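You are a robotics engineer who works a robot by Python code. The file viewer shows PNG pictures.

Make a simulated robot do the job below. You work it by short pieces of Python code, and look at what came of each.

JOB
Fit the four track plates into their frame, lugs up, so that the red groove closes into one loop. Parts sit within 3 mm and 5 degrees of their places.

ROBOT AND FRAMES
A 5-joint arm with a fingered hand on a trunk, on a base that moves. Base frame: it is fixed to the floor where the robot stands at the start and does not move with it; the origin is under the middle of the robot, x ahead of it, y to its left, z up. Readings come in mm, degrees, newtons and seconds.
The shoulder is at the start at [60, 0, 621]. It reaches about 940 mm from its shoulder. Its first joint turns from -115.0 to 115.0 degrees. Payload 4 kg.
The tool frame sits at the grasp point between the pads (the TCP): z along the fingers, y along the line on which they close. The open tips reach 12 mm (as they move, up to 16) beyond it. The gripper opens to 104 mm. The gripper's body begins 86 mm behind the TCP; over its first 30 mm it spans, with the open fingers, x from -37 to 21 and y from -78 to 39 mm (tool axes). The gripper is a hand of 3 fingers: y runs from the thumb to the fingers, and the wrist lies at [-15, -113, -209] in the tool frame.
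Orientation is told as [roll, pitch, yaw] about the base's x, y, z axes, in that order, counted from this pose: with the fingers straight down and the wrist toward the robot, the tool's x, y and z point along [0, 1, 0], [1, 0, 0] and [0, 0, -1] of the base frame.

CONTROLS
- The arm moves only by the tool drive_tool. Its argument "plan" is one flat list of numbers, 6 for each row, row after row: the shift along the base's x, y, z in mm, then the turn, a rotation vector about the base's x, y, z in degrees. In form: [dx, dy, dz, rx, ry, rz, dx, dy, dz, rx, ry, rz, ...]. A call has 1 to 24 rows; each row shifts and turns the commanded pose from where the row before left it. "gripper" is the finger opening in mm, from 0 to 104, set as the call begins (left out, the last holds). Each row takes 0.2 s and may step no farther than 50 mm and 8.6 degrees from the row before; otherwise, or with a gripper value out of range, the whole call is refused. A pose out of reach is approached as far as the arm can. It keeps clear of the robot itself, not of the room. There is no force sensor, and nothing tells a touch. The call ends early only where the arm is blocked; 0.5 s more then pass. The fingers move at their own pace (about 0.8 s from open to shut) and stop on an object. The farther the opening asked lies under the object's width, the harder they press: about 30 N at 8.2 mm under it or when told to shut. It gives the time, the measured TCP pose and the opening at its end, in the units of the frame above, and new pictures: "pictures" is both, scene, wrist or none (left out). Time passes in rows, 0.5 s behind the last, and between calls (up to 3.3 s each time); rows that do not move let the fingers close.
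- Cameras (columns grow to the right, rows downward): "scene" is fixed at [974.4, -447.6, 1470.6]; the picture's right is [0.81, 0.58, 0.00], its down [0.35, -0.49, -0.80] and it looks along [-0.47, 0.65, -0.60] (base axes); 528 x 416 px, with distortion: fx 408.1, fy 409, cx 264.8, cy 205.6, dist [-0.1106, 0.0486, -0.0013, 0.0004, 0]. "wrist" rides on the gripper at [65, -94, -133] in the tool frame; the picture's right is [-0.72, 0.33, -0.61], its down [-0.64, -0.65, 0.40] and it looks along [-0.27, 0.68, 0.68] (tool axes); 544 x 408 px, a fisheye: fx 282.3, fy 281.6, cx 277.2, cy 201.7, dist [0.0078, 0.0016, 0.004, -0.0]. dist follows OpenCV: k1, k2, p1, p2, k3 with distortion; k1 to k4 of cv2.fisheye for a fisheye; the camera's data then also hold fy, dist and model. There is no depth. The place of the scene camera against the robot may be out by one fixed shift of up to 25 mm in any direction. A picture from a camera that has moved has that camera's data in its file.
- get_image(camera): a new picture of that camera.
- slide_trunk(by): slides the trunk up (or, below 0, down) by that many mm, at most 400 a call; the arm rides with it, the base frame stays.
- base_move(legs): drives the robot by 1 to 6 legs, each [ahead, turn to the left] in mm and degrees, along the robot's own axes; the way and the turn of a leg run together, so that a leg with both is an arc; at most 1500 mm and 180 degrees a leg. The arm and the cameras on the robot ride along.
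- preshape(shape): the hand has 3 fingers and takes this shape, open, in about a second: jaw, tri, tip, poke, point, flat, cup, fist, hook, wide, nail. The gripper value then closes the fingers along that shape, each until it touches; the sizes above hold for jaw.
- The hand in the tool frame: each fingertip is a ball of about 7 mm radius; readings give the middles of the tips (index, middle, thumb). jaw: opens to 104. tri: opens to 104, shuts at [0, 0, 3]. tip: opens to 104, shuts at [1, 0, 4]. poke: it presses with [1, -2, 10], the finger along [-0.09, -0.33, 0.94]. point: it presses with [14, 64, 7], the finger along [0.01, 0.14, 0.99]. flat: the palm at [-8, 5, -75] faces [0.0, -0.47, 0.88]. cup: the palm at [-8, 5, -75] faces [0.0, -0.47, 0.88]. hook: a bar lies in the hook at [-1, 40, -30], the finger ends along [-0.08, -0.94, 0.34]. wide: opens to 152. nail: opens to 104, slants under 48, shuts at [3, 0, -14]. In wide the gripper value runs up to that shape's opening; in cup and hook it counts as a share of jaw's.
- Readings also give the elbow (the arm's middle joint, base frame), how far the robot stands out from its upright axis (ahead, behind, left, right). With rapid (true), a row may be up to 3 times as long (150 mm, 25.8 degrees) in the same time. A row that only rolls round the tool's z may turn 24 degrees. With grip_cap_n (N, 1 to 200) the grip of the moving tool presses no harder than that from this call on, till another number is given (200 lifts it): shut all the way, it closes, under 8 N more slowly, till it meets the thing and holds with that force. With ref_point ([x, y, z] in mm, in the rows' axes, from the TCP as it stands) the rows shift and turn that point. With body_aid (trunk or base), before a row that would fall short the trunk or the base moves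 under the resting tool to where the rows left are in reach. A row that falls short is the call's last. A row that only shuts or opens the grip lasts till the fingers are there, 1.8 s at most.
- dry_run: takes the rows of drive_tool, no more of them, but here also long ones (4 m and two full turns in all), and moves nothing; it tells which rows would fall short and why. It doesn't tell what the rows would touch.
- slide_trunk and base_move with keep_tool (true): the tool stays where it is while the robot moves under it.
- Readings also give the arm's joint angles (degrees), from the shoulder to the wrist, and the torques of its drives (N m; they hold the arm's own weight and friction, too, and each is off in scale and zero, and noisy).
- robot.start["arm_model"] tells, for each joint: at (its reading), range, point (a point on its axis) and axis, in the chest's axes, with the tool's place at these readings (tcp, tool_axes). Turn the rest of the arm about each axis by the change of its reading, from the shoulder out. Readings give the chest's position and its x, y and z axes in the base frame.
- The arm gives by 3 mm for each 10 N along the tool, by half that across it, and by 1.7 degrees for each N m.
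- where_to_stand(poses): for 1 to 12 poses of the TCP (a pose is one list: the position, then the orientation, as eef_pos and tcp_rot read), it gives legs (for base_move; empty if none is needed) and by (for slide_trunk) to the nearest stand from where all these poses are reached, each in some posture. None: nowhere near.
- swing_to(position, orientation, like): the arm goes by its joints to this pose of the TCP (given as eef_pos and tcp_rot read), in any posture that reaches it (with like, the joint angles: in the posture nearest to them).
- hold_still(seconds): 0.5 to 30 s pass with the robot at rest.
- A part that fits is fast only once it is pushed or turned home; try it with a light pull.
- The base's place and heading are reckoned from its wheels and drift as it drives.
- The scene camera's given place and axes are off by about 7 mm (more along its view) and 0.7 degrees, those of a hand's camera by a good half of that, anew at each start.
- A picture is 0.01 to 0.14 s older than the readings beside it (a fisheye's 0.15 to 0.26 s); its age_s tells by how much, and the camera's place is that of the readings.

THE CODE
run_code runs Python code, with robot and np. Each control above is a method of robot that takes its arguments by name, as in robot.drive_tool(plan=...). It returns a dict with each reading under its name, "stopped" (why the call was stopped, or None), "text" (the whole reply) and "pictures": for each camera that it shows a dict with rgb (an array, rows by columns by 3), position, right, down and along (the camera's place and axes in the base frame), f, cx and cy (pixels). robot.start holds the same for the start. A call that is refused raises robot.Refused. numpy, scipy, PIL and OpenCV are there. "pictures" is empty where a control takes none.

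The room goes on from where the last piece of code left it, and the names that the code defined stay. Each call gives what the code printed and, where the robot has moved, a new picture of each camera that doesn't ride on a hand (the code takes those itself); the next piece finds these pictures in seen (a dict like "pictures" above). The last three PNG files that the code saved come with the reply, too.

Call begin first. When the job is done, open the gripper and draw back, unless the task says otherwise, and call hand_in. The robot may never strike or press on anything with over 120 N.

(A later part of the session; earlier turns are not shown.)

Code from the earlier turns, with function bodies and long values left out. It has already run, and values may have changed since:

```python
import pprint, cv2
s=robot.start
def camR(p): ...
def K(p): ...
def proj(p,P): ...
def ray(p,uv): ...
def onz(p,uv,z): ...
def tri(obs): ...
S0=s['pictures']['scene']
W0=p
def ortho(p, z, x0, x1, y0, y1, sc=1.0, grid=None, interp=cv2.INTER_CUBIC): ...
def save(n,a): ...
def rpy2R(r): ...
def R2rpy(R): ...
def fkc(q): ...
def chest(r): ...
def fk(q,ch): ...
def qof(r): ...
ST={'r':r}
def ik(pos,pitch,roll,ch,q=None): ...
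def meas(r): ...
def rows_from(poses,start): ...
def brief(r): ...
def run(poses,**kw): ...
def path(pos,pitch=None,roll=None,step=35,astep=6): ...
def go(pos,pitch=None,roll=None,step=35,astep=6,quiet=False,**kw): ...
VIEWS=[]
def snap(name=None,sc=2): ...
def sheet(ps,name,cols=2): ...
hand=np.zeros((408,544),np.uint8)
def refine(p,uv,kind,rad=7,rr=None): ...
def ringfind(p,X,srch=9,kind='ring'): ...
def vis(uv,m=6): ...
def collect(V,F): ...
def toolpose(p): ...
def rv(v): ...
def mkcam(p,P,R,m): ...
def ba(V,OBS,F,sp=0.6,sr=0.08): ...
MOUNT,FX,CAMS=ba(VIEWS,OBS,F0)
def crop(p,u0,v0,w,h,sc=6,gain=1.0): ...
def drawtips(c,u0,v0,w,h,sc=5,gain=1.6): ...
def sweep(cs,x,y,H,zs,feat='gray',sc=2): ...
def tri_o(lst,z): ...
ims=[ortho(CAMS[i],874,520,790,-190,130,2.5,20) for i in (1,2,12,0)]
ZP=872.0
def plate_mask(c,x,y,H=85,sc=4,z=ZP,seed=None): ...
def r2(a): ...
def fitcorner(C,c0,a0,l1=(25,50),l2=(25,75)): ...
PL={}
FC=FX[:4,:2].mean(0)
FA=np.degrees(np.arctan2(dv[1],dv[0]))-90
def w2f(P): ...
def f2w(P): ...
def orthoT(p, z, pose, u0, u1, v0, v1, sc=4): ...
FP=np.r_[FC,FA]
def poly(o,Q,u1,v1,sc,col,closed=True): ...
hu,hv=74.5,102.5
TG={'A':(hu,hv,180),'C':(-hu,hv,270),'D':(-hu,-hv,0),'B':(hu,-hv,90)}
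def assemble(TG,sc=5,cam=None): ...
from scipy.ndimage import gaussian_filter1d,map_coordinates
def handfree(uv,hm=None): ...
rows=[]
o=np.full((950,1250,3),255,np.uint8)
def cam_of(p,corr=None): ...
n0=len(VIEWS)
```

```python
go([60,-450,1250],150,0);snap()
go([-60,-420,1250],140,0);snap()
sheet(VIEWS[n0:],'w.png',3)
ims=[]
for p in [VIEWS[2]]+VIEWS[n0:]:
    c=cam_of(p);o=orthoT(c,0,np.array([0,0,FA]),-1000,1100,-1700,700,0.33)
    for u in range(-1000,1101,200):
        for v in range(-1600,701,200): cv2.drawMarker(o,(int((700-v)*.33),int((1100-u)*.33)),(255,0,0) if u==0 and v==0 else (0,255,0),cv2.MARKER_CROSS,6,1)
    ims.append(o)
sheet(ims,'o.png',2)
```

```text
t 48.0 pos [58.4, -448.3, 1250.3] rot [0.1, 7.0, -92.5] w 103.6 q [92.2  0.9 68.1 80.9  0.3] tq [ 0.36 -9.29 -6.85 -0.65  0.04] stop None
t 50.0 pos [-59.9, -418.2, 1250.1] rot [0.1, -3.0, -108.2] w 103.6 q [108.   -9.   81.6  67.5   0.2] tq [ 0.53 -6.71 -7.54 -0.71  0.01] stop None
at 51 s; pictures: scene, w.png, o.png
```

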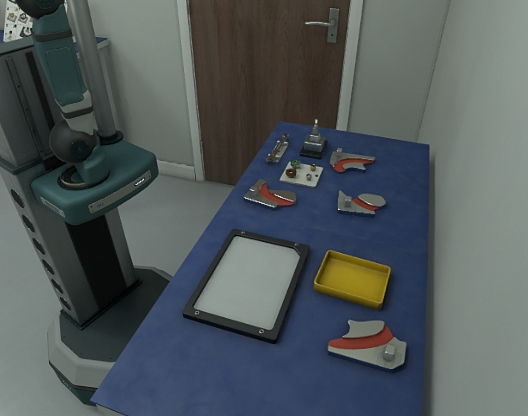

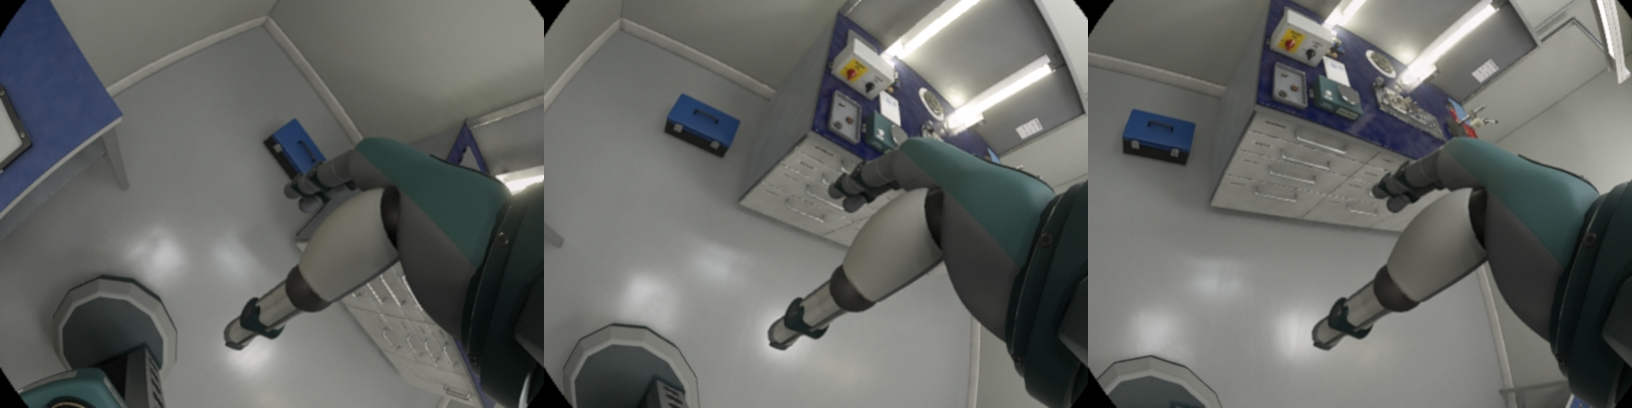

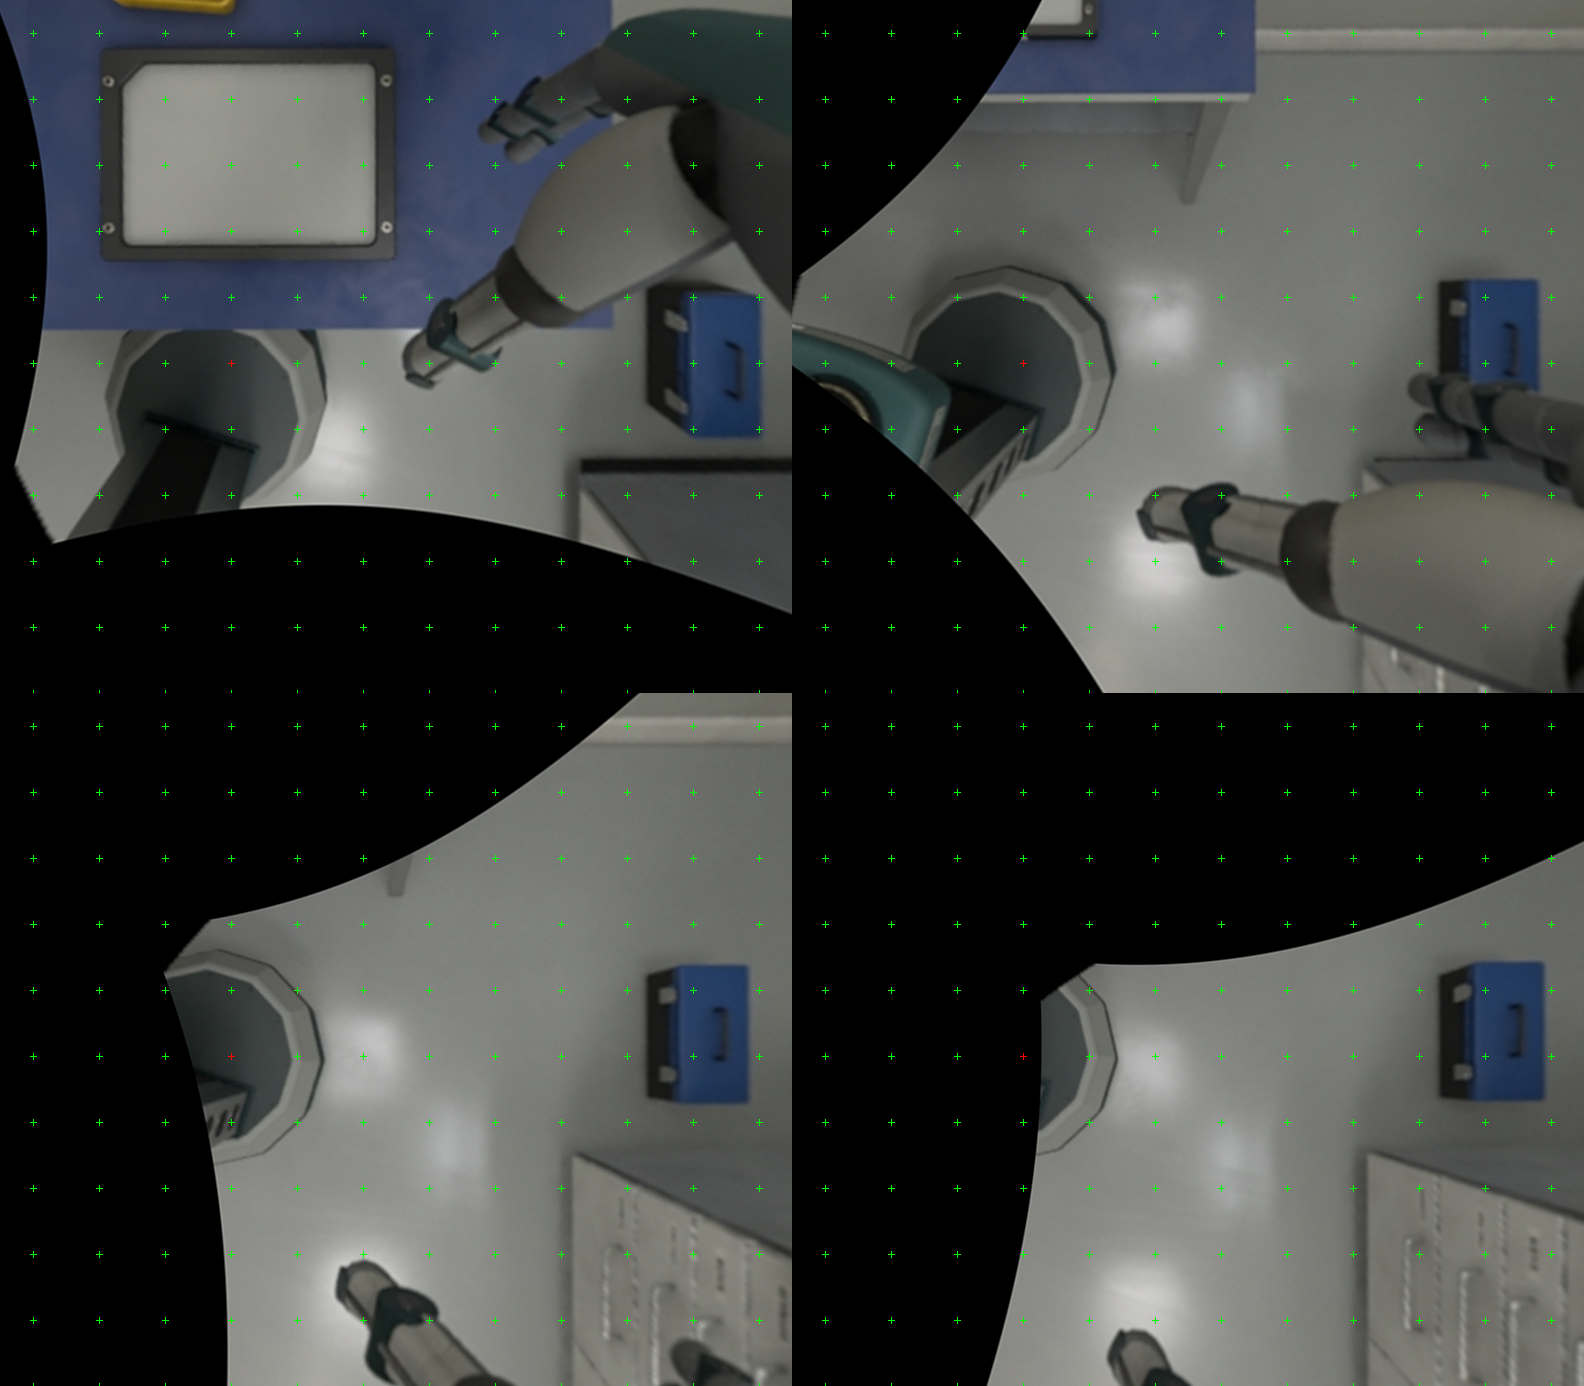

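```python
TF=np.array([0,0,FA])
def w2t(P): return np.array(P)[...,:2]@r2(FA)
def t2w(P): return np.array(P)[...,:2]@r2(FA).T
def gridT(o,u0,u1,v0,v1,sc,g):
    for u in np.arange(np.ceil(u0/g)*g,u1,g):
        cv2.putText(o,str(int(u)),(2,int((u1-u)*sc)+4),0,0.4,(255,255,0))
        for v in np.arange(np.ceil(v0/g)*g,v1,g): cv2.drawMarker(o,(int(round((v1-v)*sc)),int(round((u1-u)*sc))),(0,255,0),cv2.MARKER_CROSS,5,1)
    for v in np.arange(np.ceil(v0/g)*g,v1,g): cv2.putText(o,str(int(v)),(int((v1-v)*sc)-12,12),0,0.4,(255,255,0))
    return o
b=(-1000,1100,-400,1900)
save('o.png',np.hstack([gridT(orthoT(c,0,TF,*b,0.35),*b,0.35,200) for c in (S0,mkcam(W0,*meas(s),MOUNT))]))
b=(400,1020,-560,560)
save('t.png',np.vstack([gridT(orthoT(c,860,TF,*b,1),*b,1,50) for c in (CAMS[0],CAMS[7])]))
b=(820,1020,-600,-100)
save('w.png',np.vstack([gridT(orthoT(c,860,TF,*b,2),*b,2,20) for c in (CAMS[11],CAMS[10],S0)]))
```

```text
at 51 s; pictures: o.png, t.png, w.png
```

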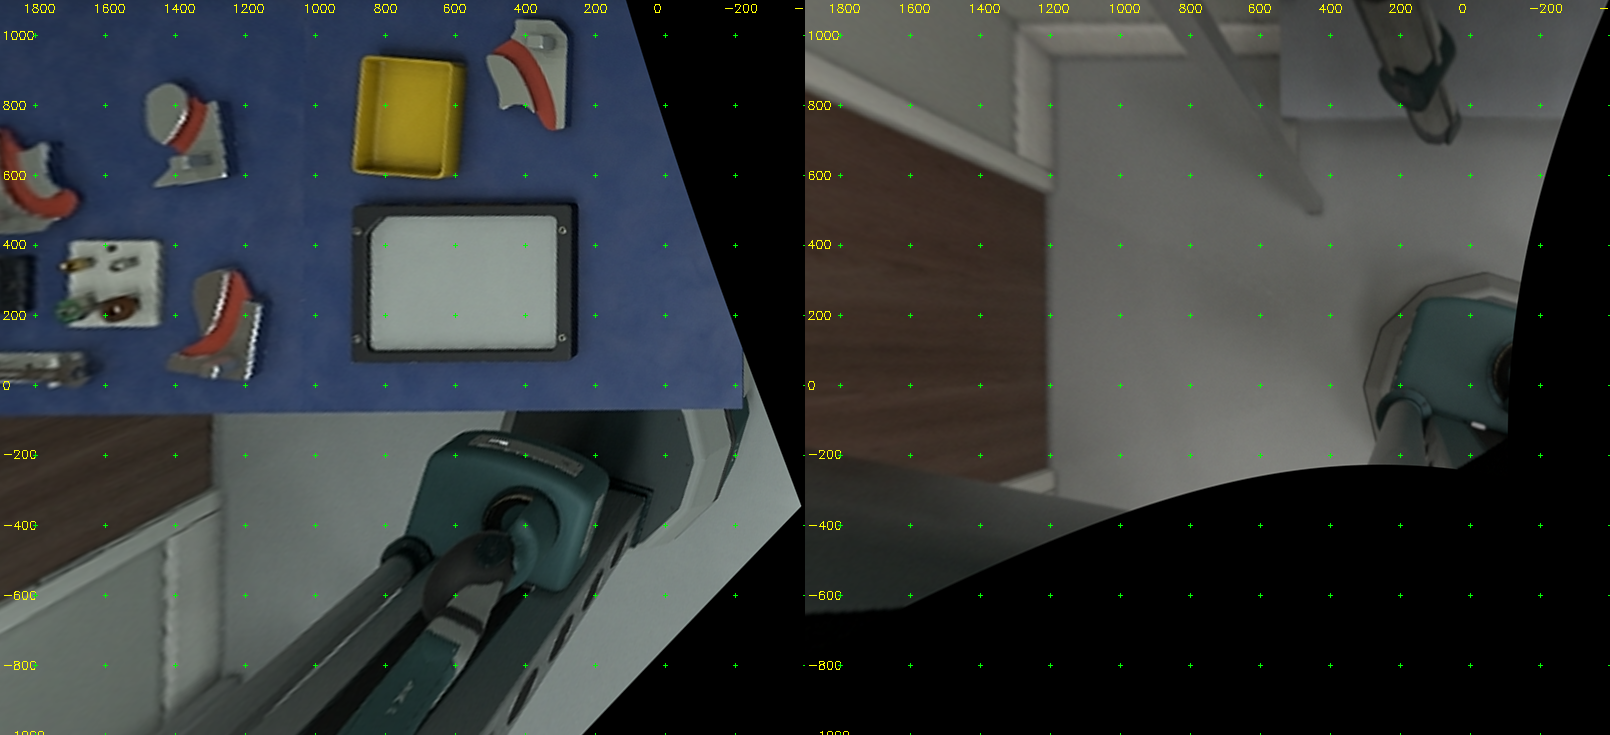

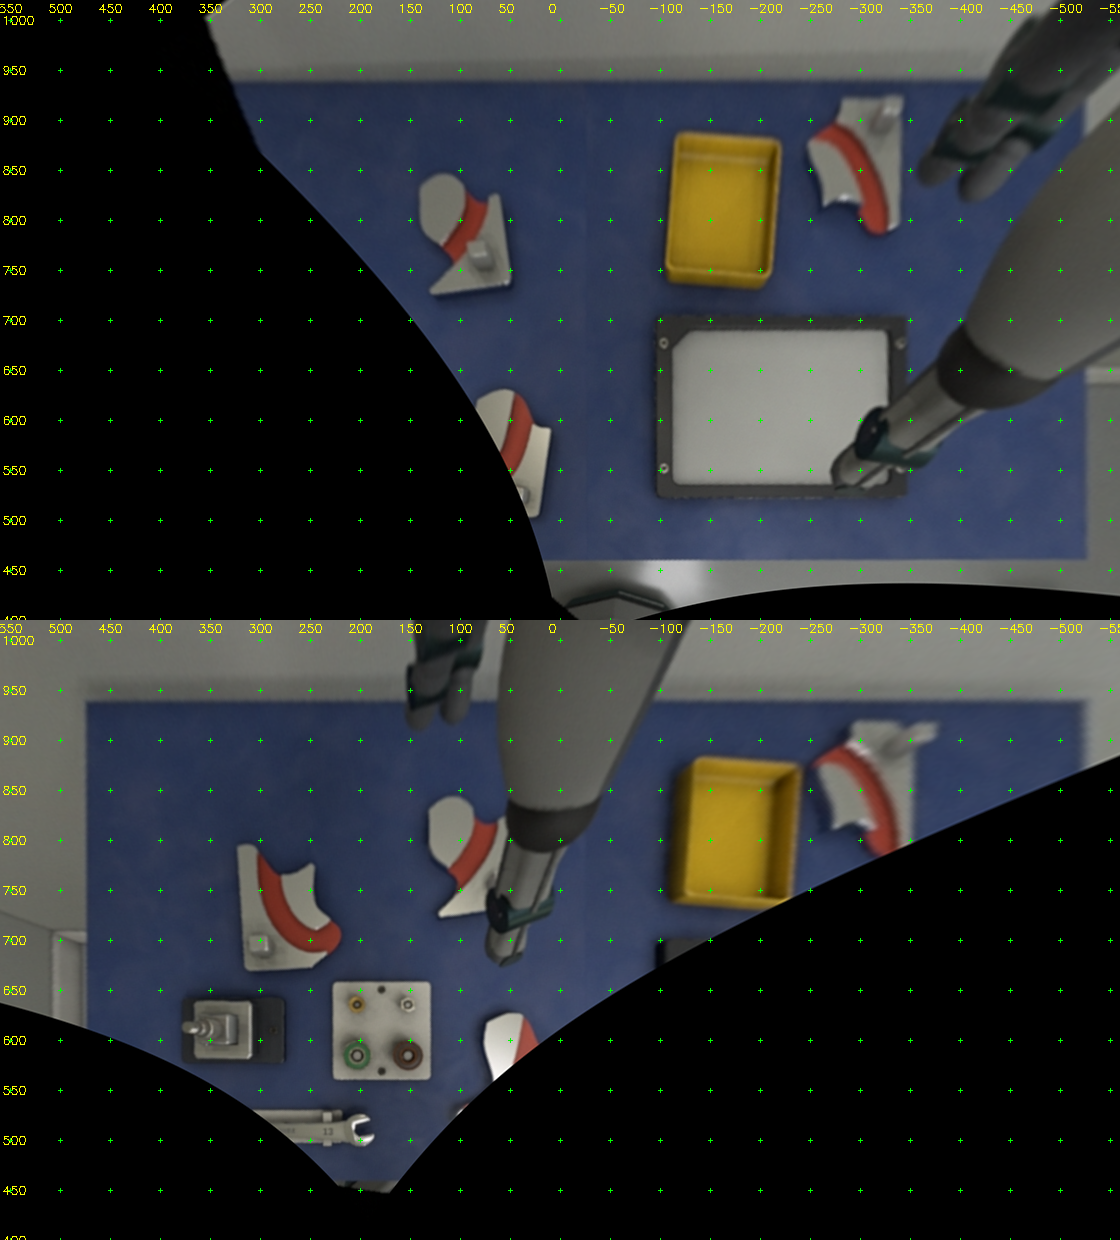

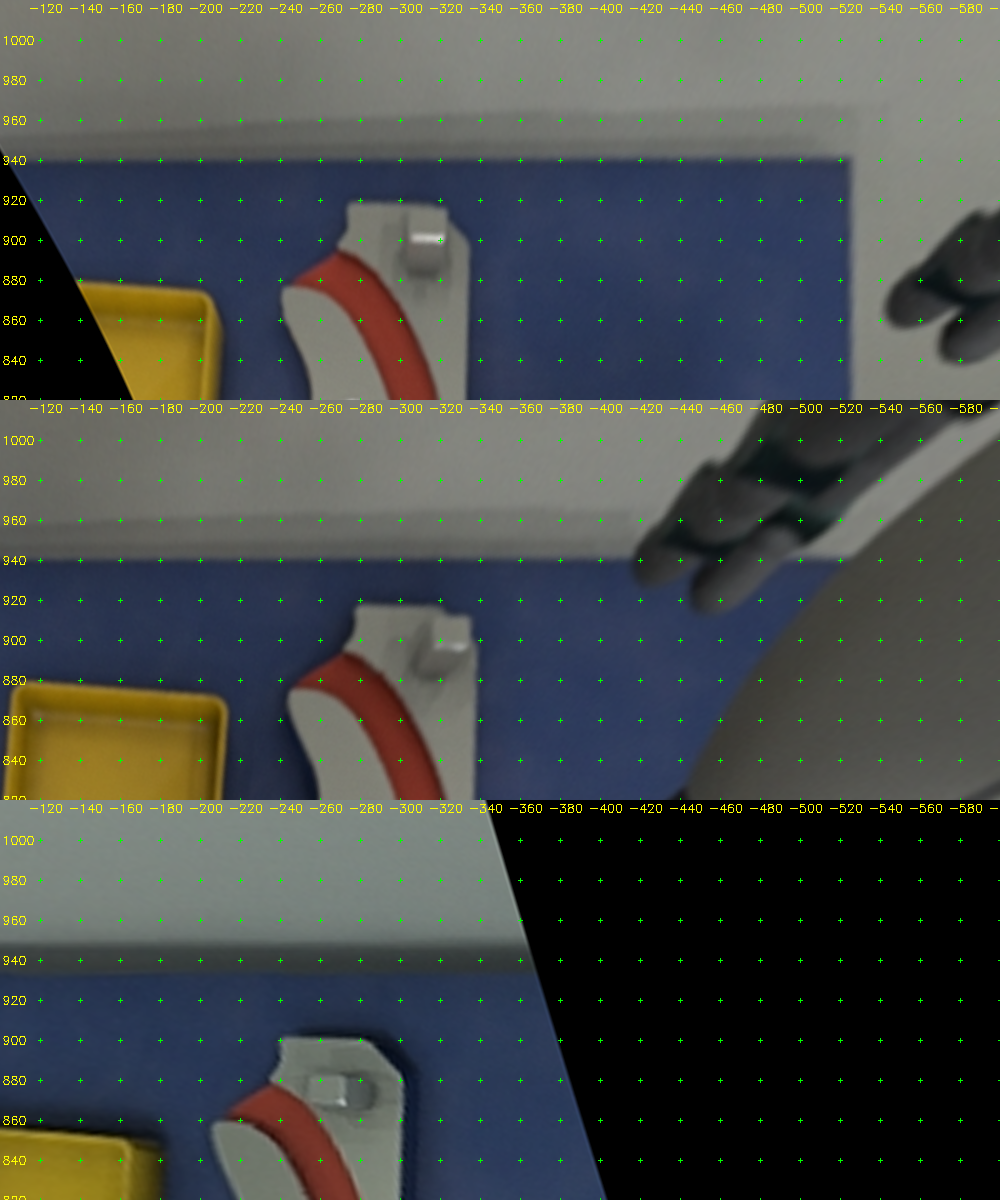

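```python
go([300,-350,1200],143,0)
go([520,0,1100],143,0)
def grip(w,n=4,**kw):
    r=robot.drive_tool(plan=[0.]*6*n,gripper=w,**kw);ST['r']=r;return r
ims=[]
for sh in ('jaw','tri','tip'):
    r=robot.preshape(shape=sh)
    for w in (60,40,28,16,8):
        r=grip(w);print(sh,w,r['grip_width'],r['fingertips'])
        if w in (40,16):
            p=snap();ims.append(crop(p,200,130,200,200,3,1.5))
sheet(ims,'w.png',2)
```

```text
t 53.8 pos [301.8, -347.9, 1199.0] rot [0.3, 0.1, -57.8] w 103.6 q [ 57.4 -12.   91.9  63.    0.5] tq [-0.14 -5.49 -7.97 -0.66  0.08] stop None
Traceback (most recent call last):
  File "code23", line 3, in <module>
    go([520,0,1100],143,0)
    ~~^^^^^^^^^^^^^^^^^^^^
  File "code5", line 52, in go
    r=run(path(pos,pitch,roll,step,astep),**kw)
          ~~~~^^^^^^^^^^^^^^^^^^^^^^^^^^^
  File "code5", line 45, in path
    assert ok or (k<n and np.all(qq>=RNG[:,0]-0.5) and np.all(qq<=RNG[:,1]+0.5)),('path',k,qq)
           ^^^^^^^^^^^^^^^^^^^^^^^^^^^^^^^^^^^^^^^^^^^^^^^^^^^^^^^^^^^^^^^^^^^^^
AssertionError: ('path', 5, array([ 35.85, -19.05, 104.22,  57.76,   0.31]))
at 54 s; pictures: scene
```

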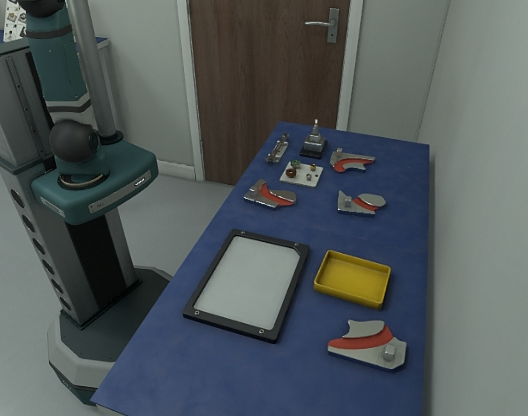

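```python
def path(pos,pitch=None,roll=None,step=35,astep=6):
    r=ST['r'];ch=chest(r);q=qof(r);p0=ST['cmd'][0];pi0=q[1:4].sum();ro0=q[4]
    if pitch is None: pitch=pi0
    if roll is None: roll=ro0
    pos=np.array(pos,float)
    qe,ok=ik(pos,pitch,roll,ch,q)
    assert ok,('unreachable',qe)
    cyl=abs(qe[0]-q[0])>15
    def tc(p): d=ch[1].T@(p-ch[0])-[60,0,0];return np.array([np.hypot(d[0],d[1]),np.arctan2(d[1],d[0]),d[2]])
    def fc(c): return ch[1]@np.array([60+c[0]*np.cos(c[1]),c[0]*np.sin(c[1]),c[2]])+ch[0]
    n=int(max(1,np.ceil(np.linalg.norm(pos-p0)/step),np.ceil((abs(pitch-pi0)+abs(roll-ro0)+abs(qe[0]-q[0]))/astep)))
    while True:
        out=[];qq=q
        for k in range(1,n+1):
            a=k/n;p=fc(tc(p0)*(1-a)+tc(pos)*a) if cyl else p0+(pos-p0)*a
            qq,ok=ik(p,pi0+(pitch-pi0)*a,ro0+(roll-ro0)*a,ch,qq)
            assert ok,('path',k,qq)
            out.append((p,fk(qq,ch)[1]))
        rw=rows_from(out,ST['cmd'])
        if np.linalg.norm(rw[:,3:],axis=1).max()<8.4 and np.linalg.norm(rw[:,:3],axis=1).max()<=step+1: return out
        n+=2
        assert n<150
go([520,0,1100],143,0)
def grip(w,n=4,**kw):
    r=robot.drive_tool(plan=[0.]*6*n,gripper=w,**kw);ST['r']=r;return r
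ims=[]
for sh in ('jaw','tri','tip'):
    r=robot.preshape(shape=sh)
    for w in (60,40,28,16,8):
        r=grip(w);print(sh,w,r['grip_width'],r['fingertips'])
        if w in (40,16):
            p=snap();ims.append(crop(p,200,130,200,200,3,1.5))
sheet(ims,'w.png',2)
```

```text
t 57.0 pos [521.3, 2.7, 1100.0] rot [0.4, 0.0, -2.1] w 103.6 q [  1.7  -7.8 104.1  46.6   0.7] tq [-0.31 -7.84 -7.83 -0.74  0.08] stop None
jaw 60 61.3 [[6.0, 37.4, 4.2], [-11.0, 37.9, 4.8], [-0.1, -38.0, 2.6]]
jaw 40 39.7 [[6.2, 27.4, 3.8], [-11.2, 26.2, 3.8], [-0.3, -28.7, 2.8]]
jaw 28 28.4 [[5.9, 19.7, 3.6], [-11.3, 21.3, 4.3], [-0.4, -21.6, 2.4]]
jaw 16 16.2 [[6.2, 15.1, 3.8], [-11.0, 15.3, 4.8], [0.0, -15.5, 3.2]]
jaw 8 9.9 [[6.3, 11.6, 4.0], [-11.0, 10.6, 5.3], [-0.3, -11.8, 2.8]]
tri 60 60.4 [[9.0, 36.7, 3.5], [-8.2, 36.8, 3.0], [-0.2, -38.3, 2.9]]
tri 40 39.7 [[9.0, 26.9, 2.5], [-8.8, 27.2, 4.2], [-0.3, -27.9, 3.2]]
tri 28 28.1 [[8.0, 21.1, 3.6], [-9.0, 21.2, 4.2], [0.5, -22.4, 3.5]]
tri 16 14.9 [[8.0, 14.8, 4.3], [-8.6, 14.1, 4.0], [0.0, -14.6, 3.0]]
tri 8 6.5 [[8.9, 10.9, 4.7], [-8.5, 10.8, 4.3], [0.3, -12.4, 2.9]]
tip 60 59.9 [[0.3, 36.6, 5.0], [-9.1, -4.4, -47.0], [-0.1, -37.8, 2.8]]
tip 40 42.3 [[-0.2, 26.4, 4.5], [-9.1, -4.4, -47.0], [-0.1, -29.1, 1.7]]
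tip 28 28.1 [[0.5, 19.5, 4.4], [-9.1, -4.4, -47.0], [-0.8, -21.7, 2.7]]
tip 16 16.1 [[-0.3, 15.4, 3.5], [-9.1, -4.4, -47.0], [0.6, -14.6, 3.4]]
tip 8 6.5 [[1.1, 11.2, 3.6], [-9.1, -4.4, -47.0], [0.1, -13.0, 2.7]]
at 87 s; pictures: scene, w.png
```

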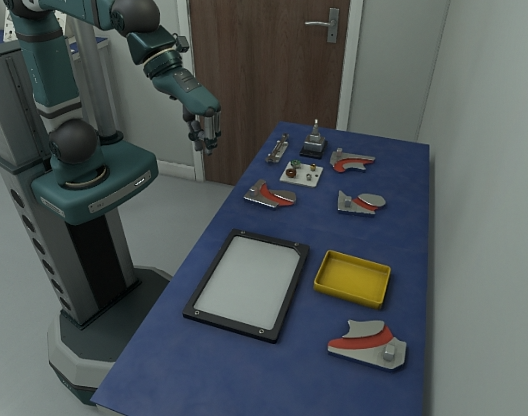

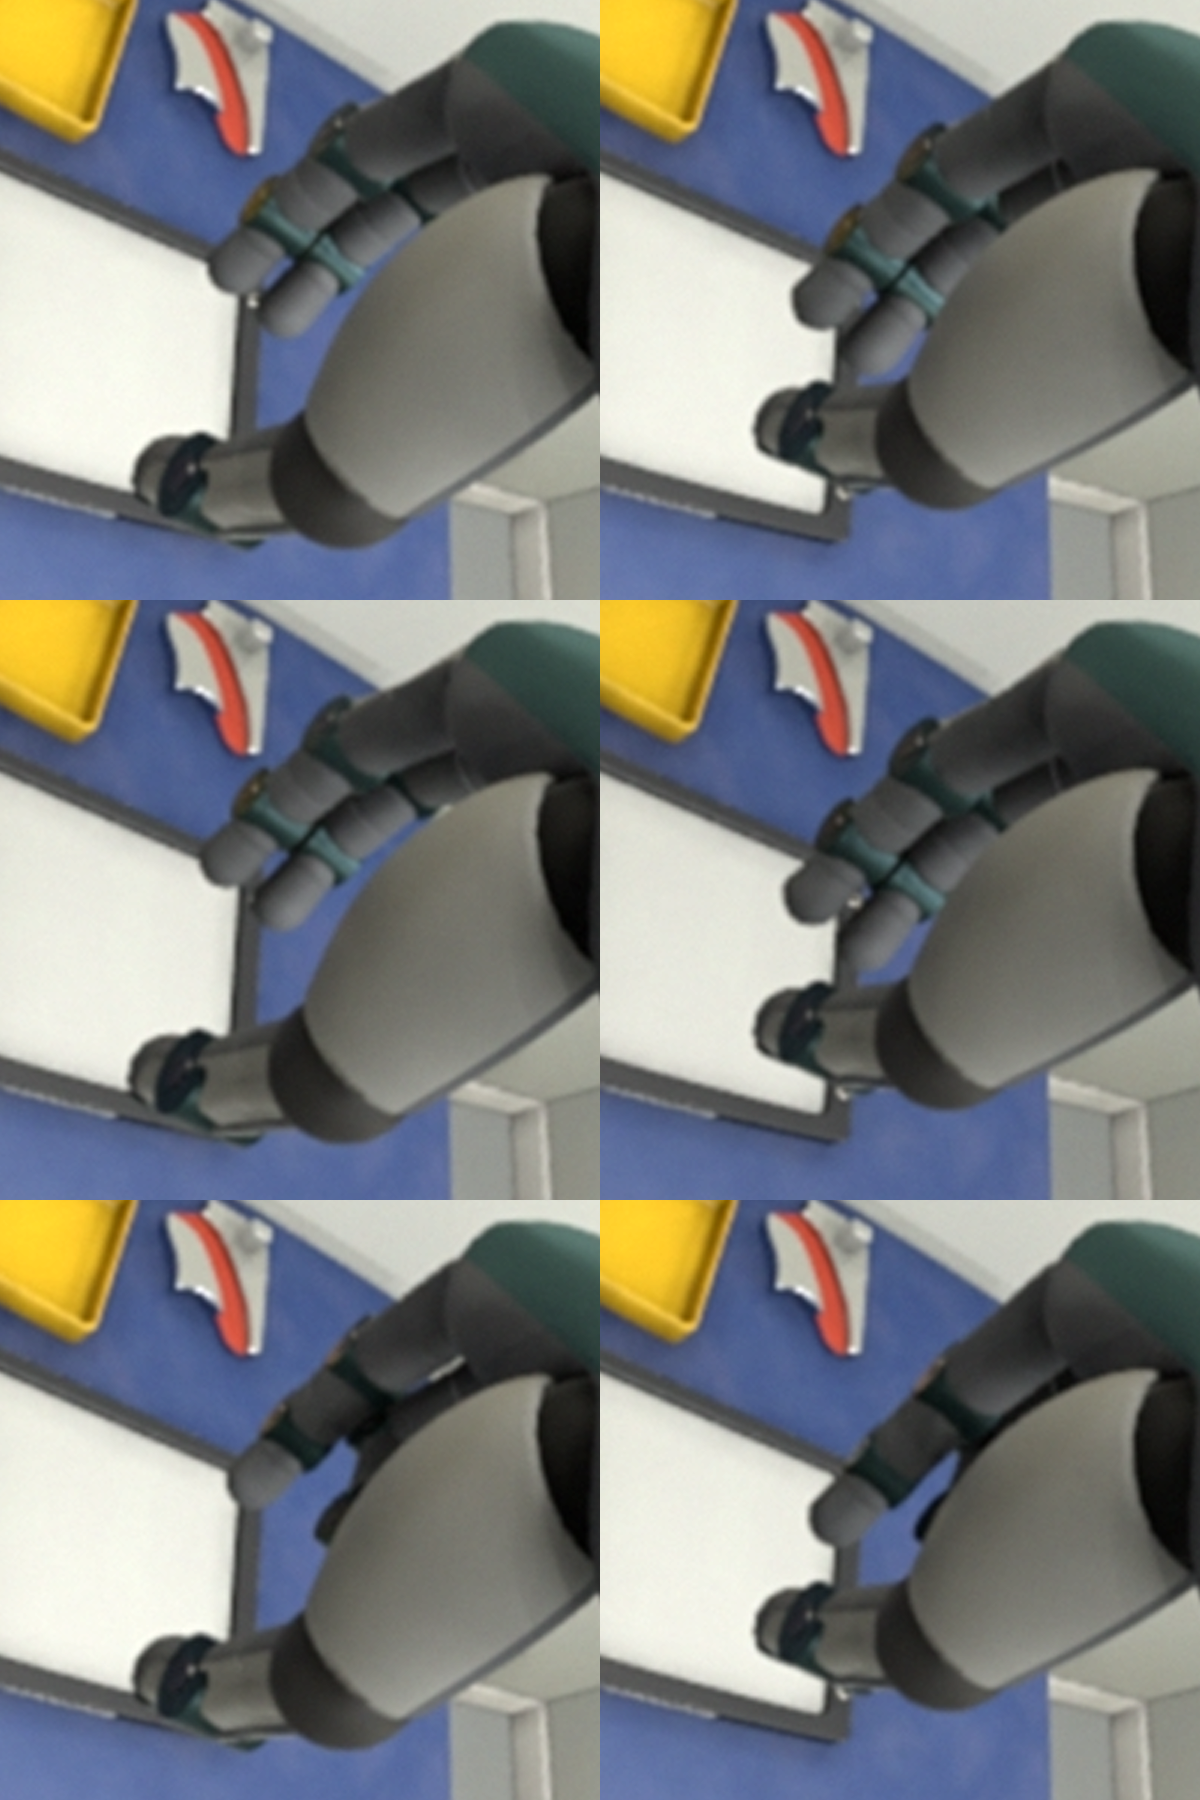

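```python
r=robot.preshape(shape='tri');ST['r']=r
r=grip(44)
ST['corr']=np.zeros(3)   # world = Rz(c[2])*odom + c[:2]
def o2w(P):
    c=ST['corr'];return rv([0,0,c[2]])@np.array(P,float)+[c[0],c[1],0]
def w2o(P):
    c=ST['corr'];return rv([0,0,-c[2]])@(np.array(P,float)-[c[0],c[1],0])
def T3(u,v,z): return np.r_[t2w([u,v]),z]
def got(u,v,z,pitch=143,roll=0,**kw): return go(w2o(T3(u,v,z)),pitch,roll,**kw)
def wrap(a): return (a+180)%360-180
def basepose():
    ch=chest(ST['r']);p=w2t(o2w(ch[0]));h=np.degrees(np.arctan2(ch[1][1,0],ch[1][0,0]))+ST['corr'][2]-FA
    return np.r_[p,wrap(h)]
def shoulder():
    b=basepose();return b[:2]+r2(b[2])@[60,0]
def yaw_at(u,v,S=None):
    d=np.array([u,v])-(shoulder() if S is None else S);return np.degrees(np.arctan2(d[1],d[0])-np.arcsin(15/np.linalg.norm(d)))
def sh_for(u,v,psi,su):
    a=np.radians(psi);rr=(u-su+15*np.sin(a))/np.cos(a);return np.array([su,v-rr*np.sin(a)-15*np.cos(a)]),rr
def bmove(legs):
    r=robot.base_move(legs=[[float(a),float(b)] for a,b in legs]);ST['r']=r;ST['cmd']=meas(r)
    print('base',np.round(legs,1).tolist(),'->',basepose(),'stop',r['stopped'])
    if r['stopped']: print(r['text']);raise RuntimeError('base stopped')
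    return r
def polar(j1,rr,z,pitch=143,roll=0,**kw):
    ch=chest(ST['r']);a=np.radians(-j1);p=ch[1]@np.array([60+rr*np.cos(a)-15*np.sin(a),rr*np.sin(a)+15*np.cos(a),0])+ch[0];p[2]=z
    return go(p,pitch,roll,**kw)
ch=chest(ST['r'])
for rr in (400,430,460,750,780):
    print(rr,[ (ik(np.array([60+rr,15,z]),143,0,ch)) for z in (885,960,1080)])
print(basepose(),w2t(PL['C']['pose'][:2]+r2(PL['C']['pose'][2])@[22,22]))
hm=crop(VIEWS[-4],0,0,544,408,2)
save('w.png',hm)
```

```text
400 [(array([  0.  ,  -5.71, 139.37,   9.34,   0.  ]), np.True_), (array([  0.  , -13.36, 132.53,  23.83,   0.  ]), np.True_), (array([  0.01, -18.19, 116.68,  44.5 ,   0.  ]), np.False_)]
430 [(array([  0.  ,  -0.86, 134.21,   9.65,   0.  ]), np.True_), (array([  0.  ,  -8.13, 127.72,  23.41,   0.  ]), np.True_), (array([  0.  , -13.04, 112.34,  43.7 ,   0.  ]), np.True_)]
460 [(array([  0.  ,   3.75, 128.86,  10.39,   0.  ]), np.True_), (array([  0.  ,  -3.12, 122.65,  23.47,   0.  ]), np.True_), (array([  0.  ,  -7.97, 107.62,  43.35,   0.  ]), np.True_)]
750 [(array([ 0.  , 50.33, 56.05, 36.62,  0.  ]), np.True_), (array([ 0.  , 48.6 , 47.05, 47.35,  0.  ]), np.True_), (array([ 0.02, 57.08, 12.32, 73.6 ,  0.  ]), np.False_)]
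780 [(array([ 0.  , 58.87, 40.32, 43.81,  0.  ]), np.True_), (array([ 0.  , 61.56, 23.13, 58.3 ,  0.  ]), np.True_), (array([ 0.06, 58.13, 12.32, 72.56,  0.  ]), np.False_)]
[  0.57  -0.18 -17.14] [527.06  37.69]
at 89 s; pictures: scene, w.png
```

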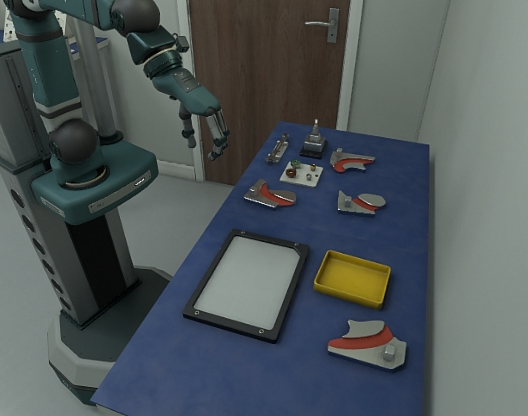

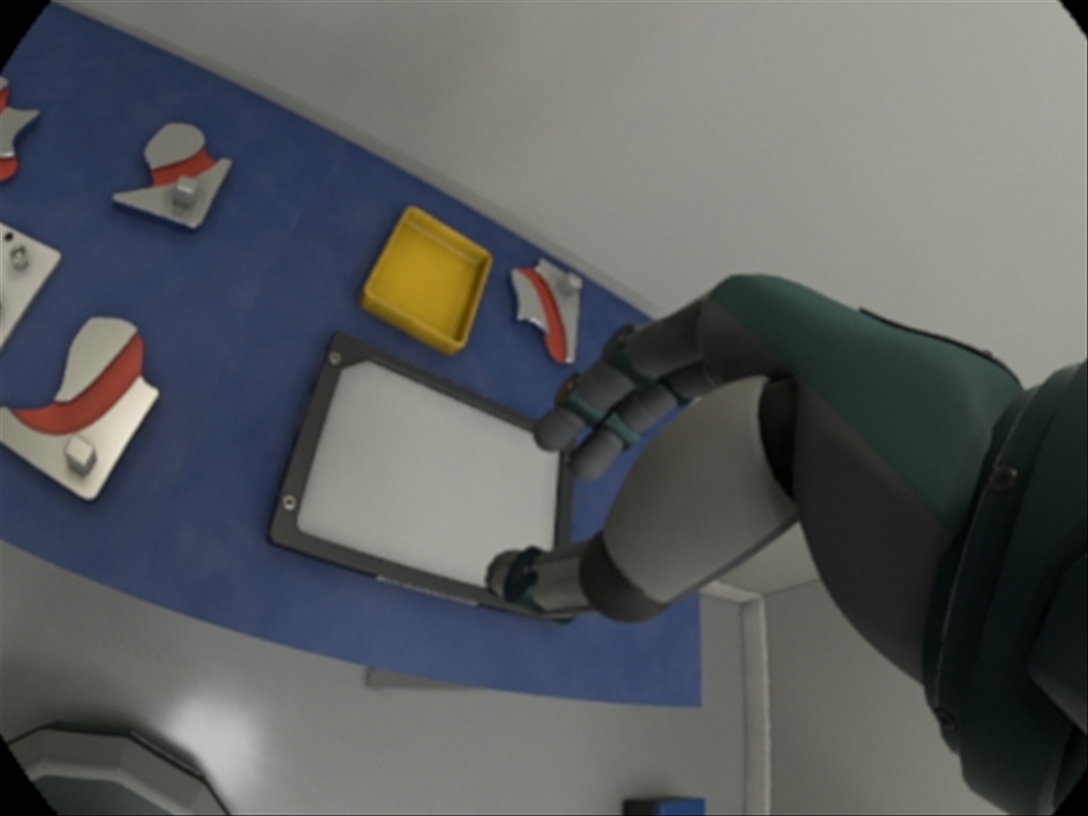

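```python
n0=len(VIEWS)
go([620,180,1000],143,0,quiet=True)
go([620,180,930],143,0);snap()
go([540,170,935],143,0);snap()
go([610,20,930],143,0);snap()
go([680,40,930],150,25);snap()
go([730,-30,950],150,-15);snap()
go([720,-150,930],143,0);snap()
go([600,-150,950],165,20);snap()
go([600,-100,960],180,-40);snap()
go([560,0,960],180,40);snap()
go([600,0,1000],143,0)
sheet(VIEWS[n0:],'w.png',3);print(n0)
```

```text
t 92.5 pos [620.9, 182.1, 930.2] rot [0.2, 0.1, 16.2] w 41.5 q [-16.5  19.3  99.7  24.2   0.4] tq [ -0.24 -14.6   -7.35  -0.75   0.08] stop None
t 94.0 pos [540.5, 173.0, 934.2] rot [0.3, -0.4, 17.7] w 41.5 q [-18.    6.7 116.1  19.8   0.6] tq [ -0.39 -10.66  -7.48  -0.66   0.1 ] stop None
t 96.0 pos [606.2, 21.7, 932.0] rot [0.2, 0.2, 0.5] w 41.5 q [ -0.6  12.9 108.5  21.8   0.3] tq [  0.38 -12.97  -7.16  -0.75   0.02] stop None
t 98.3 pos [680.1, 41.7, 930.7] rot [12.6, 9.1, -18.9] w 41.5 q [-1.2 26.6 87.4 36.  25.2] tq [ -0.12 -15.77  -7.73  -0.52   0.05] stop None
t 100.8 pos [728.0, -28.7, 949.8] rot [-7.3, 7.8, 8.9] w 41.5 q [  2.9  36.3  67.7  46.1 -14.8] tq [ -0.25 -17.82  -7.94  -0.51   0.03] stop None
t 103.0 pos [718.3, -147.2, 930.4] rot [0.2, 0.1, -14.2] w 41.5 q [13.9 33.3 78.1 31.7  0.4] tq [  0.4  -18.02  -7.66  -0.74   0.02] stop None
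t 105.6 pos [598.3, -148.0, 950.8] rot [5.5, 22.8, -35.5] w 41.5 q [18.1 24.7 83.9 56.6 20.3] tq [ -0.06 -15.45  -7.95  -0.28  -0.01] stop None
t 109.3 pos [599.1, -98.1, 960.4] rot [0.0, 37.0, 30.2] w 41.5 q [  9.2  35.8  64.7  79.5 -39.4] tq [ -0.34 -17.21  -7.55   0.01  -0.04] stop None
t 113.2 pos [558.9, 3.0, 959.8] rot [-0.1, 37.1, -44.2] w 41.5 q [ 3.7 22.6 85.4 72.  40.4] tq [ -0.31 -14.49  -7.5   -0.03  -0.03] stop None
t 116.9 pos [597.9, 2.4, 1000.5] rot [0.2, 0.0, -1.6] w 41.5 q [  1.4   7.3 103.8  32.    0.3] tq [  0.15 -10.92  -8.02  -0.61   0.09] stop None
22
at 117 s; pictures: scene, w.png
```

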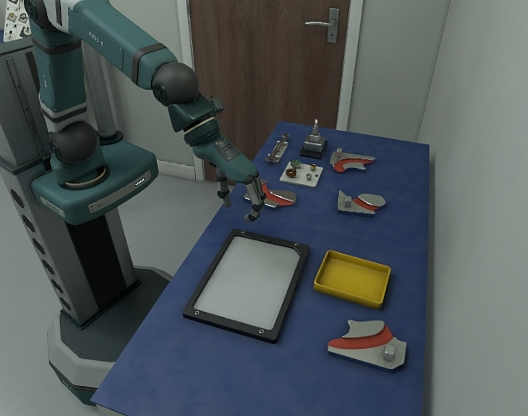

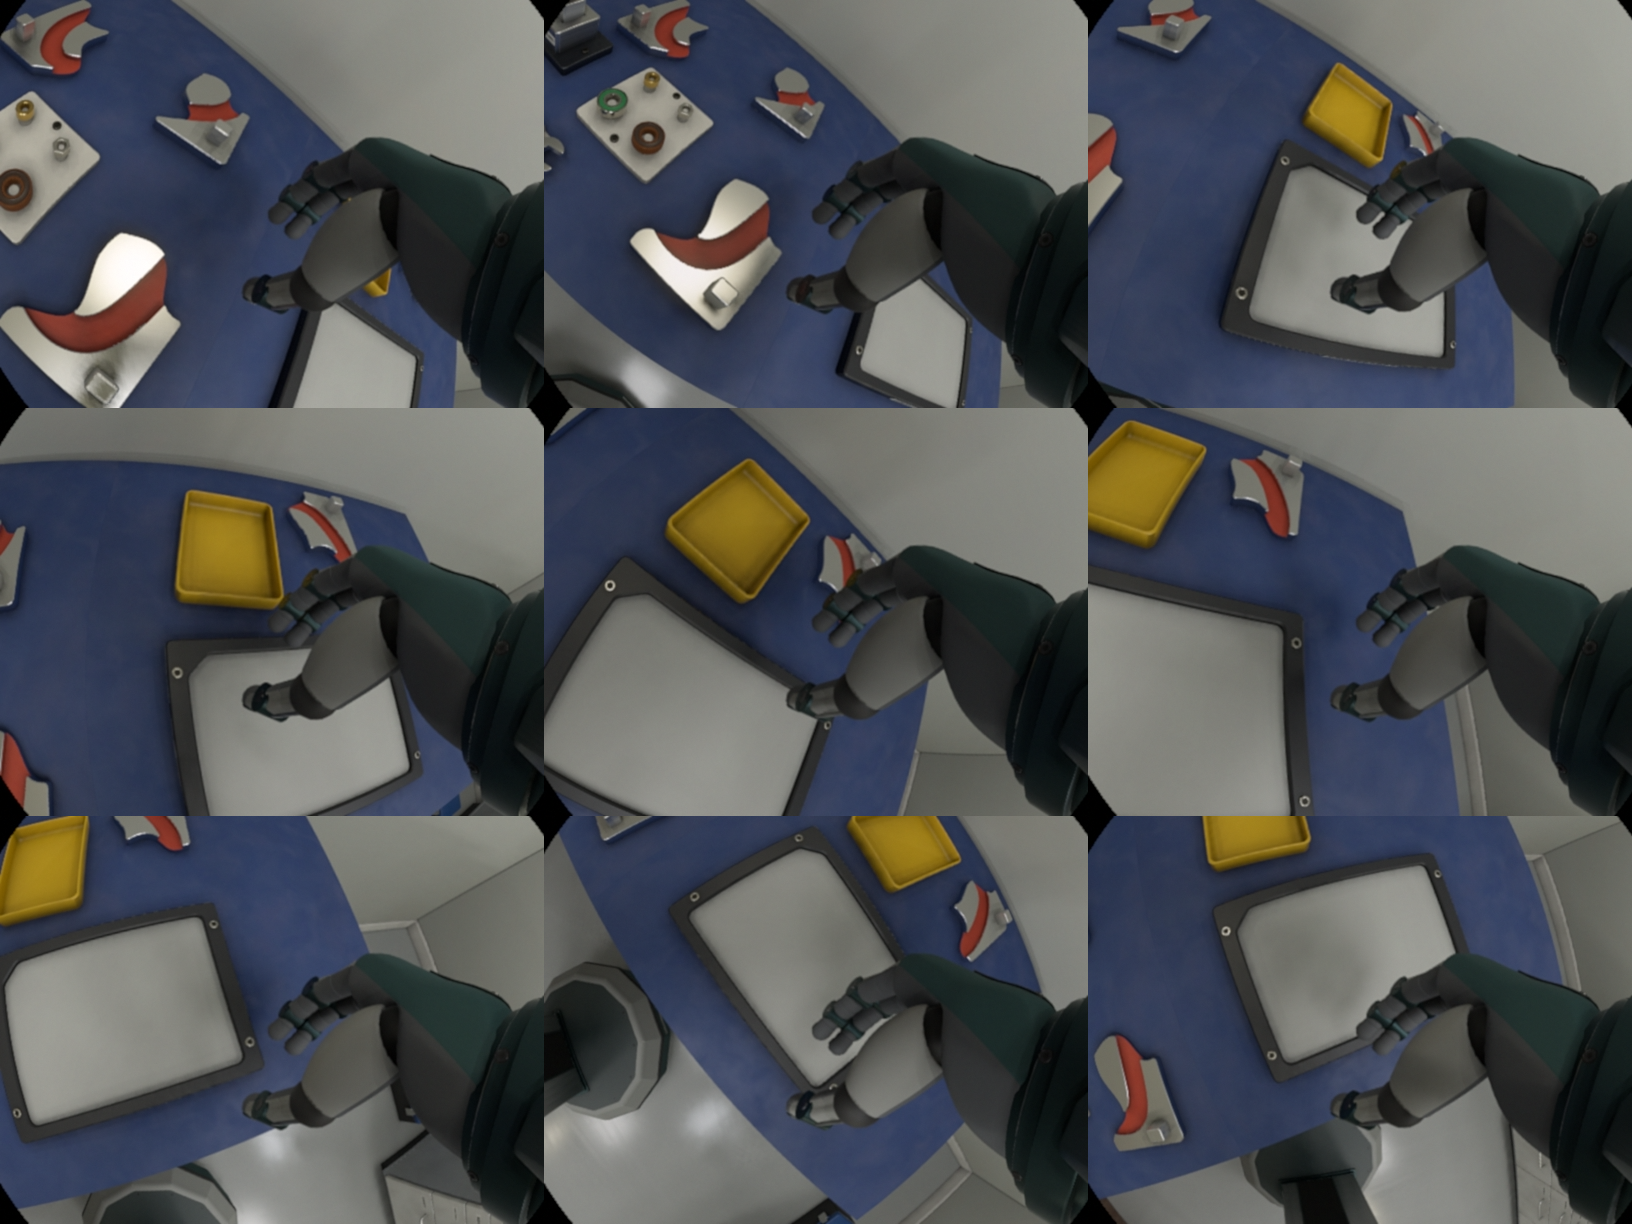

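```python
hand_open=hand.copy()
hand_tri=np.zeros((408,544),np.uint8)
cv2.fillPoly(hand_tri,[np.array([(264,212),(280,186),(305,160),(360,134),(544,165),(544,408),(470,408),(455,340),(395,272),(335,310),(285,316),(255,308),(239,292),(246,274),(296,264),(300,243),(285,240)])],1)
hand_shut=np.zeros((408,544),np.uint8)
cv2.fillPoly(hand_shut,[np.array([(258,228),(272,200),(305,165),(360,134),(544,165),(544,408),(470,408),(455,340),(395,272),(325,305),(280,302),(255,290),(247,272),(255,258),(278,252),(275,244),(262,242)])],1)
def hmask(p):
    w=p['r']['grip_width'];return hand_open if w>70 else hand_tri if w>30 else hand_shut
def collect(V,F,srch=5,thr=0.62):
    OBS=[]
    for i,p in enumerate(V):
        for k,X in enumerate(F):
            uv=proj(p,X)
            ring=uv+np.array([[5,0],[-5,0],[0,5],[0,-5]])
            d=X-p['position']
            if handfree(ring,hmask(p)).all() and -d[2]/np.linalg.norm(d)>0.55:
                u,sc=ringfind(p,X,srch,'ring' if k<4 else 'dark')
                if sc>thr: OBS.append((i,k,u))
    return OBS
VI=list(range(13))+[16,18,19]+list(range(22,31))
V=[VIEWS[i] for i in VI]
OBS=collect([cam_of(p) for p in V],FX);print(len(OBS))
MOUNT,FX,CC=ba(V,OBS,FX)
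CAM={i:c for i,c in zip(VI,CC)}
FC=FX[:4,:2].mean(0);dv=(FX[0]+FX[3]-FX[1]-FX[2])[:2];FA=np.degrees(np.arctan2(dv[1],dv[0]))-90;FP=np.r_[FC,FA];TF=np.array([0,0,FA])
print(FC,FA,w2f(FX))
rows=[]
for i,c in CAM.items():
    g=c['rgb'][...,0].astype(float);cf=w2f(c['position'])
    for e,(n,h,l) in enumerate([((1,0),76,80),((-1,0),76,90),((0,1),105,55),((0,-1),105,65)]):
        n=np.array(n,float);t=np.array([-n[1],n[0]]);ss=np.arange(-9,9,0.1);res=[]
        for a in np.arange(-l,l,5.):
            P=f2w(n*(h+ss[:,None])+t*a);uv=proj(c,np.c_[P,np.full(len(P),870)])
            if not handfree(uv,hmask(c)).all(): continue
            pr=map_coordinates(g,[uv[:,1],uv[:,0]],order=3);d=-np.gradient(gaussian_filter1d(pr,4));res.append(h+ss[d.argmax()])
        if len(res)>8:
            slope=(np.median(res)-cf@n)/(c['position'][2]-870);rows.append((e,i,np.median(res),np.std(res),slope,c['position'][2]-870))
for e in range(4): print(e,[(round(r_[4],2).item(),round(r_[2],1).item(),int(r_[5])) for r_ in sorted(rows,key=lambda r:r[4]) if r_[0]==e])
```

```text
54
mount [ 3.91 -8.05 -3.19 -0.04  0.06  0.21] sd [0.58 0.56 0.61 0.09 0.07 0.06]
[[ 669.86   99.89  874.82    0.49    0.52    0.78]
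 [ 737.11 -117.9   874.73    0.57    0.56    0.96]
 [ 622.28 -153.4   875.23    0.48    0.57    0.95]
 [ 555.11   64.13  874.88    0.46    0.48    0.71]
 [ 567.58  362.43  866.34    0.6     0.59    0.92]
 [ 491.35  338.89  865.93    0.55    0.63    1.06]]
px rms 0.09466647547413912 cost 38.049483662025835 dof 90
[[-0.39  0.42  0.45 -0.02 -0.01  0.08]
 [-0.27  0.06  0.17  0.01  0.01  0.01]
 [ 0.08  0.26  0.22  0.03 -0.02 -0.09]
 [-0.04 -0.11 -0.08 -0.01  0.   -0.01]
 [ 0.06  0.49  0.12  0.03  0.   -0.02]
 [ 0.76 -0.26 -0.02 -0.03 -0.04 -0.02]
 [ 0.13  0.37  0.32 -0.01 -0.01  0.03]
 [-0.12 -0.29  0.07 -0.02  0.01  0.  ]
 [-0.06  0.03 -0.01  0.    0.   -0.  ]
 [ 0.   -0.    0.    0.    0.    0.  ]
 [ 0.03  0.31 -0.16  0.01 -0.01 -0.01]
 [-0.2   0.07 -0.03  0.    0.01  0.  ]
 [-0.36  0.27 -0.13  0.01  0.    0.02]
 [-0.05 -0.47  0.09 -0.03 -0.01 -0.01]
 [-0.06 -0.45  0.08 -0.03 -0.   -0.01]
 [-0.03 -0.48  0.08 -0.03 -0.01 -0.01]
 [-0.11 -0.1  -0.11 -0.01  0.    0.01]
 [ 0.26  0.25  0.01 -0.01 -0.01  0.04]
 [ 0.65 -0.02 -0.16 -0.01  0.    0.  ]
 [ 0.11  0.06 -0.44  0.03 -0.01 -0.  ]
 [-0.08 -0.12 -0.05 -0.    0.    0.01]
 [ 0.08  0.3  -0.51  0.    0.    0.01]
 [-0.17 -0.17  0.02  0.01  0.03 -0.08]
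 [-0.32 -0.44  0.14 -0.    0.01  0.  ]
 [ 0.1   0.03 -0.09  0.    0.    0.03]]
[646.09 -26.82] 17.16066191097869 [[  60.1   114.05]
 [  60.1  -113.87]
 [ -60.1  -113.92]
 [ -60.1   113.74]
 [  39.84  395.09]
 [ -39.95  395.09]]
0 [(-0.05, 75.6, 264), (0.08, 75.4, 268), (0.14, 75.9, 306), (0.25, 75.0, 329), (0.27, 75.0, 328), (0.28, 74.8, 221), (0.31, 74.8, 218), (0.34, 74.9, 278), (0.34, 74.7, 259), (0.43, 74.6, 285), (0.47, 74.1, 195), (0.5, 74.6, 367), (0.54, 74.1, 251), (0.59, 74.2, 260), (0.7, 74.2, 367), (0.7, 74.8, 196), (0.7, 74.2, 367), (0.7, 74.3, 367), (0.88, 73.9, 196), (1.09, 74.4, 200)]
1 [(-0.35, 74.8, 200), (-0.3, 74.5, 367), (-0.3, 74.5, 367), (-0.3, 74.5, 367), (-0.28, 74.7, 276), (-0.13, 74.9, 196), (-0.1, 74.8, 367), (-0.02, 75.1, 260), (0.06, 75.2, 251), (0.1, 74.9, 285), (0.19, 74.9, 328), (0.2, 74.8, 278), (0.2, 75.1, 329), (0.23, 74.8, 259), (0.39, 74.4, 221)]
2 [(-0.88, 103.9, 196), (-0.59, 104.6, 306), (-0.55, 104.3, 276), (-0.24, 104.9, 196), (-0.16, 105.1, 367), (-0.16, 105.1, 367), (-0.16, 105.2, 367), (-0.12, 105.2, 221), (-0.09, 105.0, 367), (0.06, 105.3, 328), (0.07, 105.3, 259), (0.16, 105.0, 218), (0.23, 105.0, 278), (0.24, 104.8, 285), (0.35, 104.5, 260), (0.51, 104.4, 329), (0.56, 103.9, 251)]
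3 [(0.13, 105.1, 268), (0.13, 105.3, 329), (0.27, 104.8, 251), (0.4, 104.4, 195), (0.49, 104.4, 285), (0.53, 104.5, 278), (0.72, 103.9, 367), (0.72, 103.9, 367), (0.73, 104.2, 259), (0.8, 104.0, 218), (1.06, 103.7, 221), (1.3, 103.5, 196), (1.31, 104.5, 276), (1.93, 103.0, 196), (1.96, 104.1, 200)]
at 117 s; pictures: none, as the robot has not moved
```

```python
a=crop(VIEWS[27],120,170,130,110,6,2.2);b=crop(VIEWS[23],90,230,150,110,6,1.0)[:, :780];c_=crop(VIEWS[23],60,0,130,110,6,1.8);d=crop(VIEWS[24],120,260,130,110,6,2.2)
sheet([a,b,c_,d],'w.png',2)
save('o.png',np.hstack([orthoT(CAM[i],872,PL['C']['pose'],-10,130,-10,100,5) for i in (22,23,5)]))
```

```text
at 117 s; pictures: w.png, o.png
```

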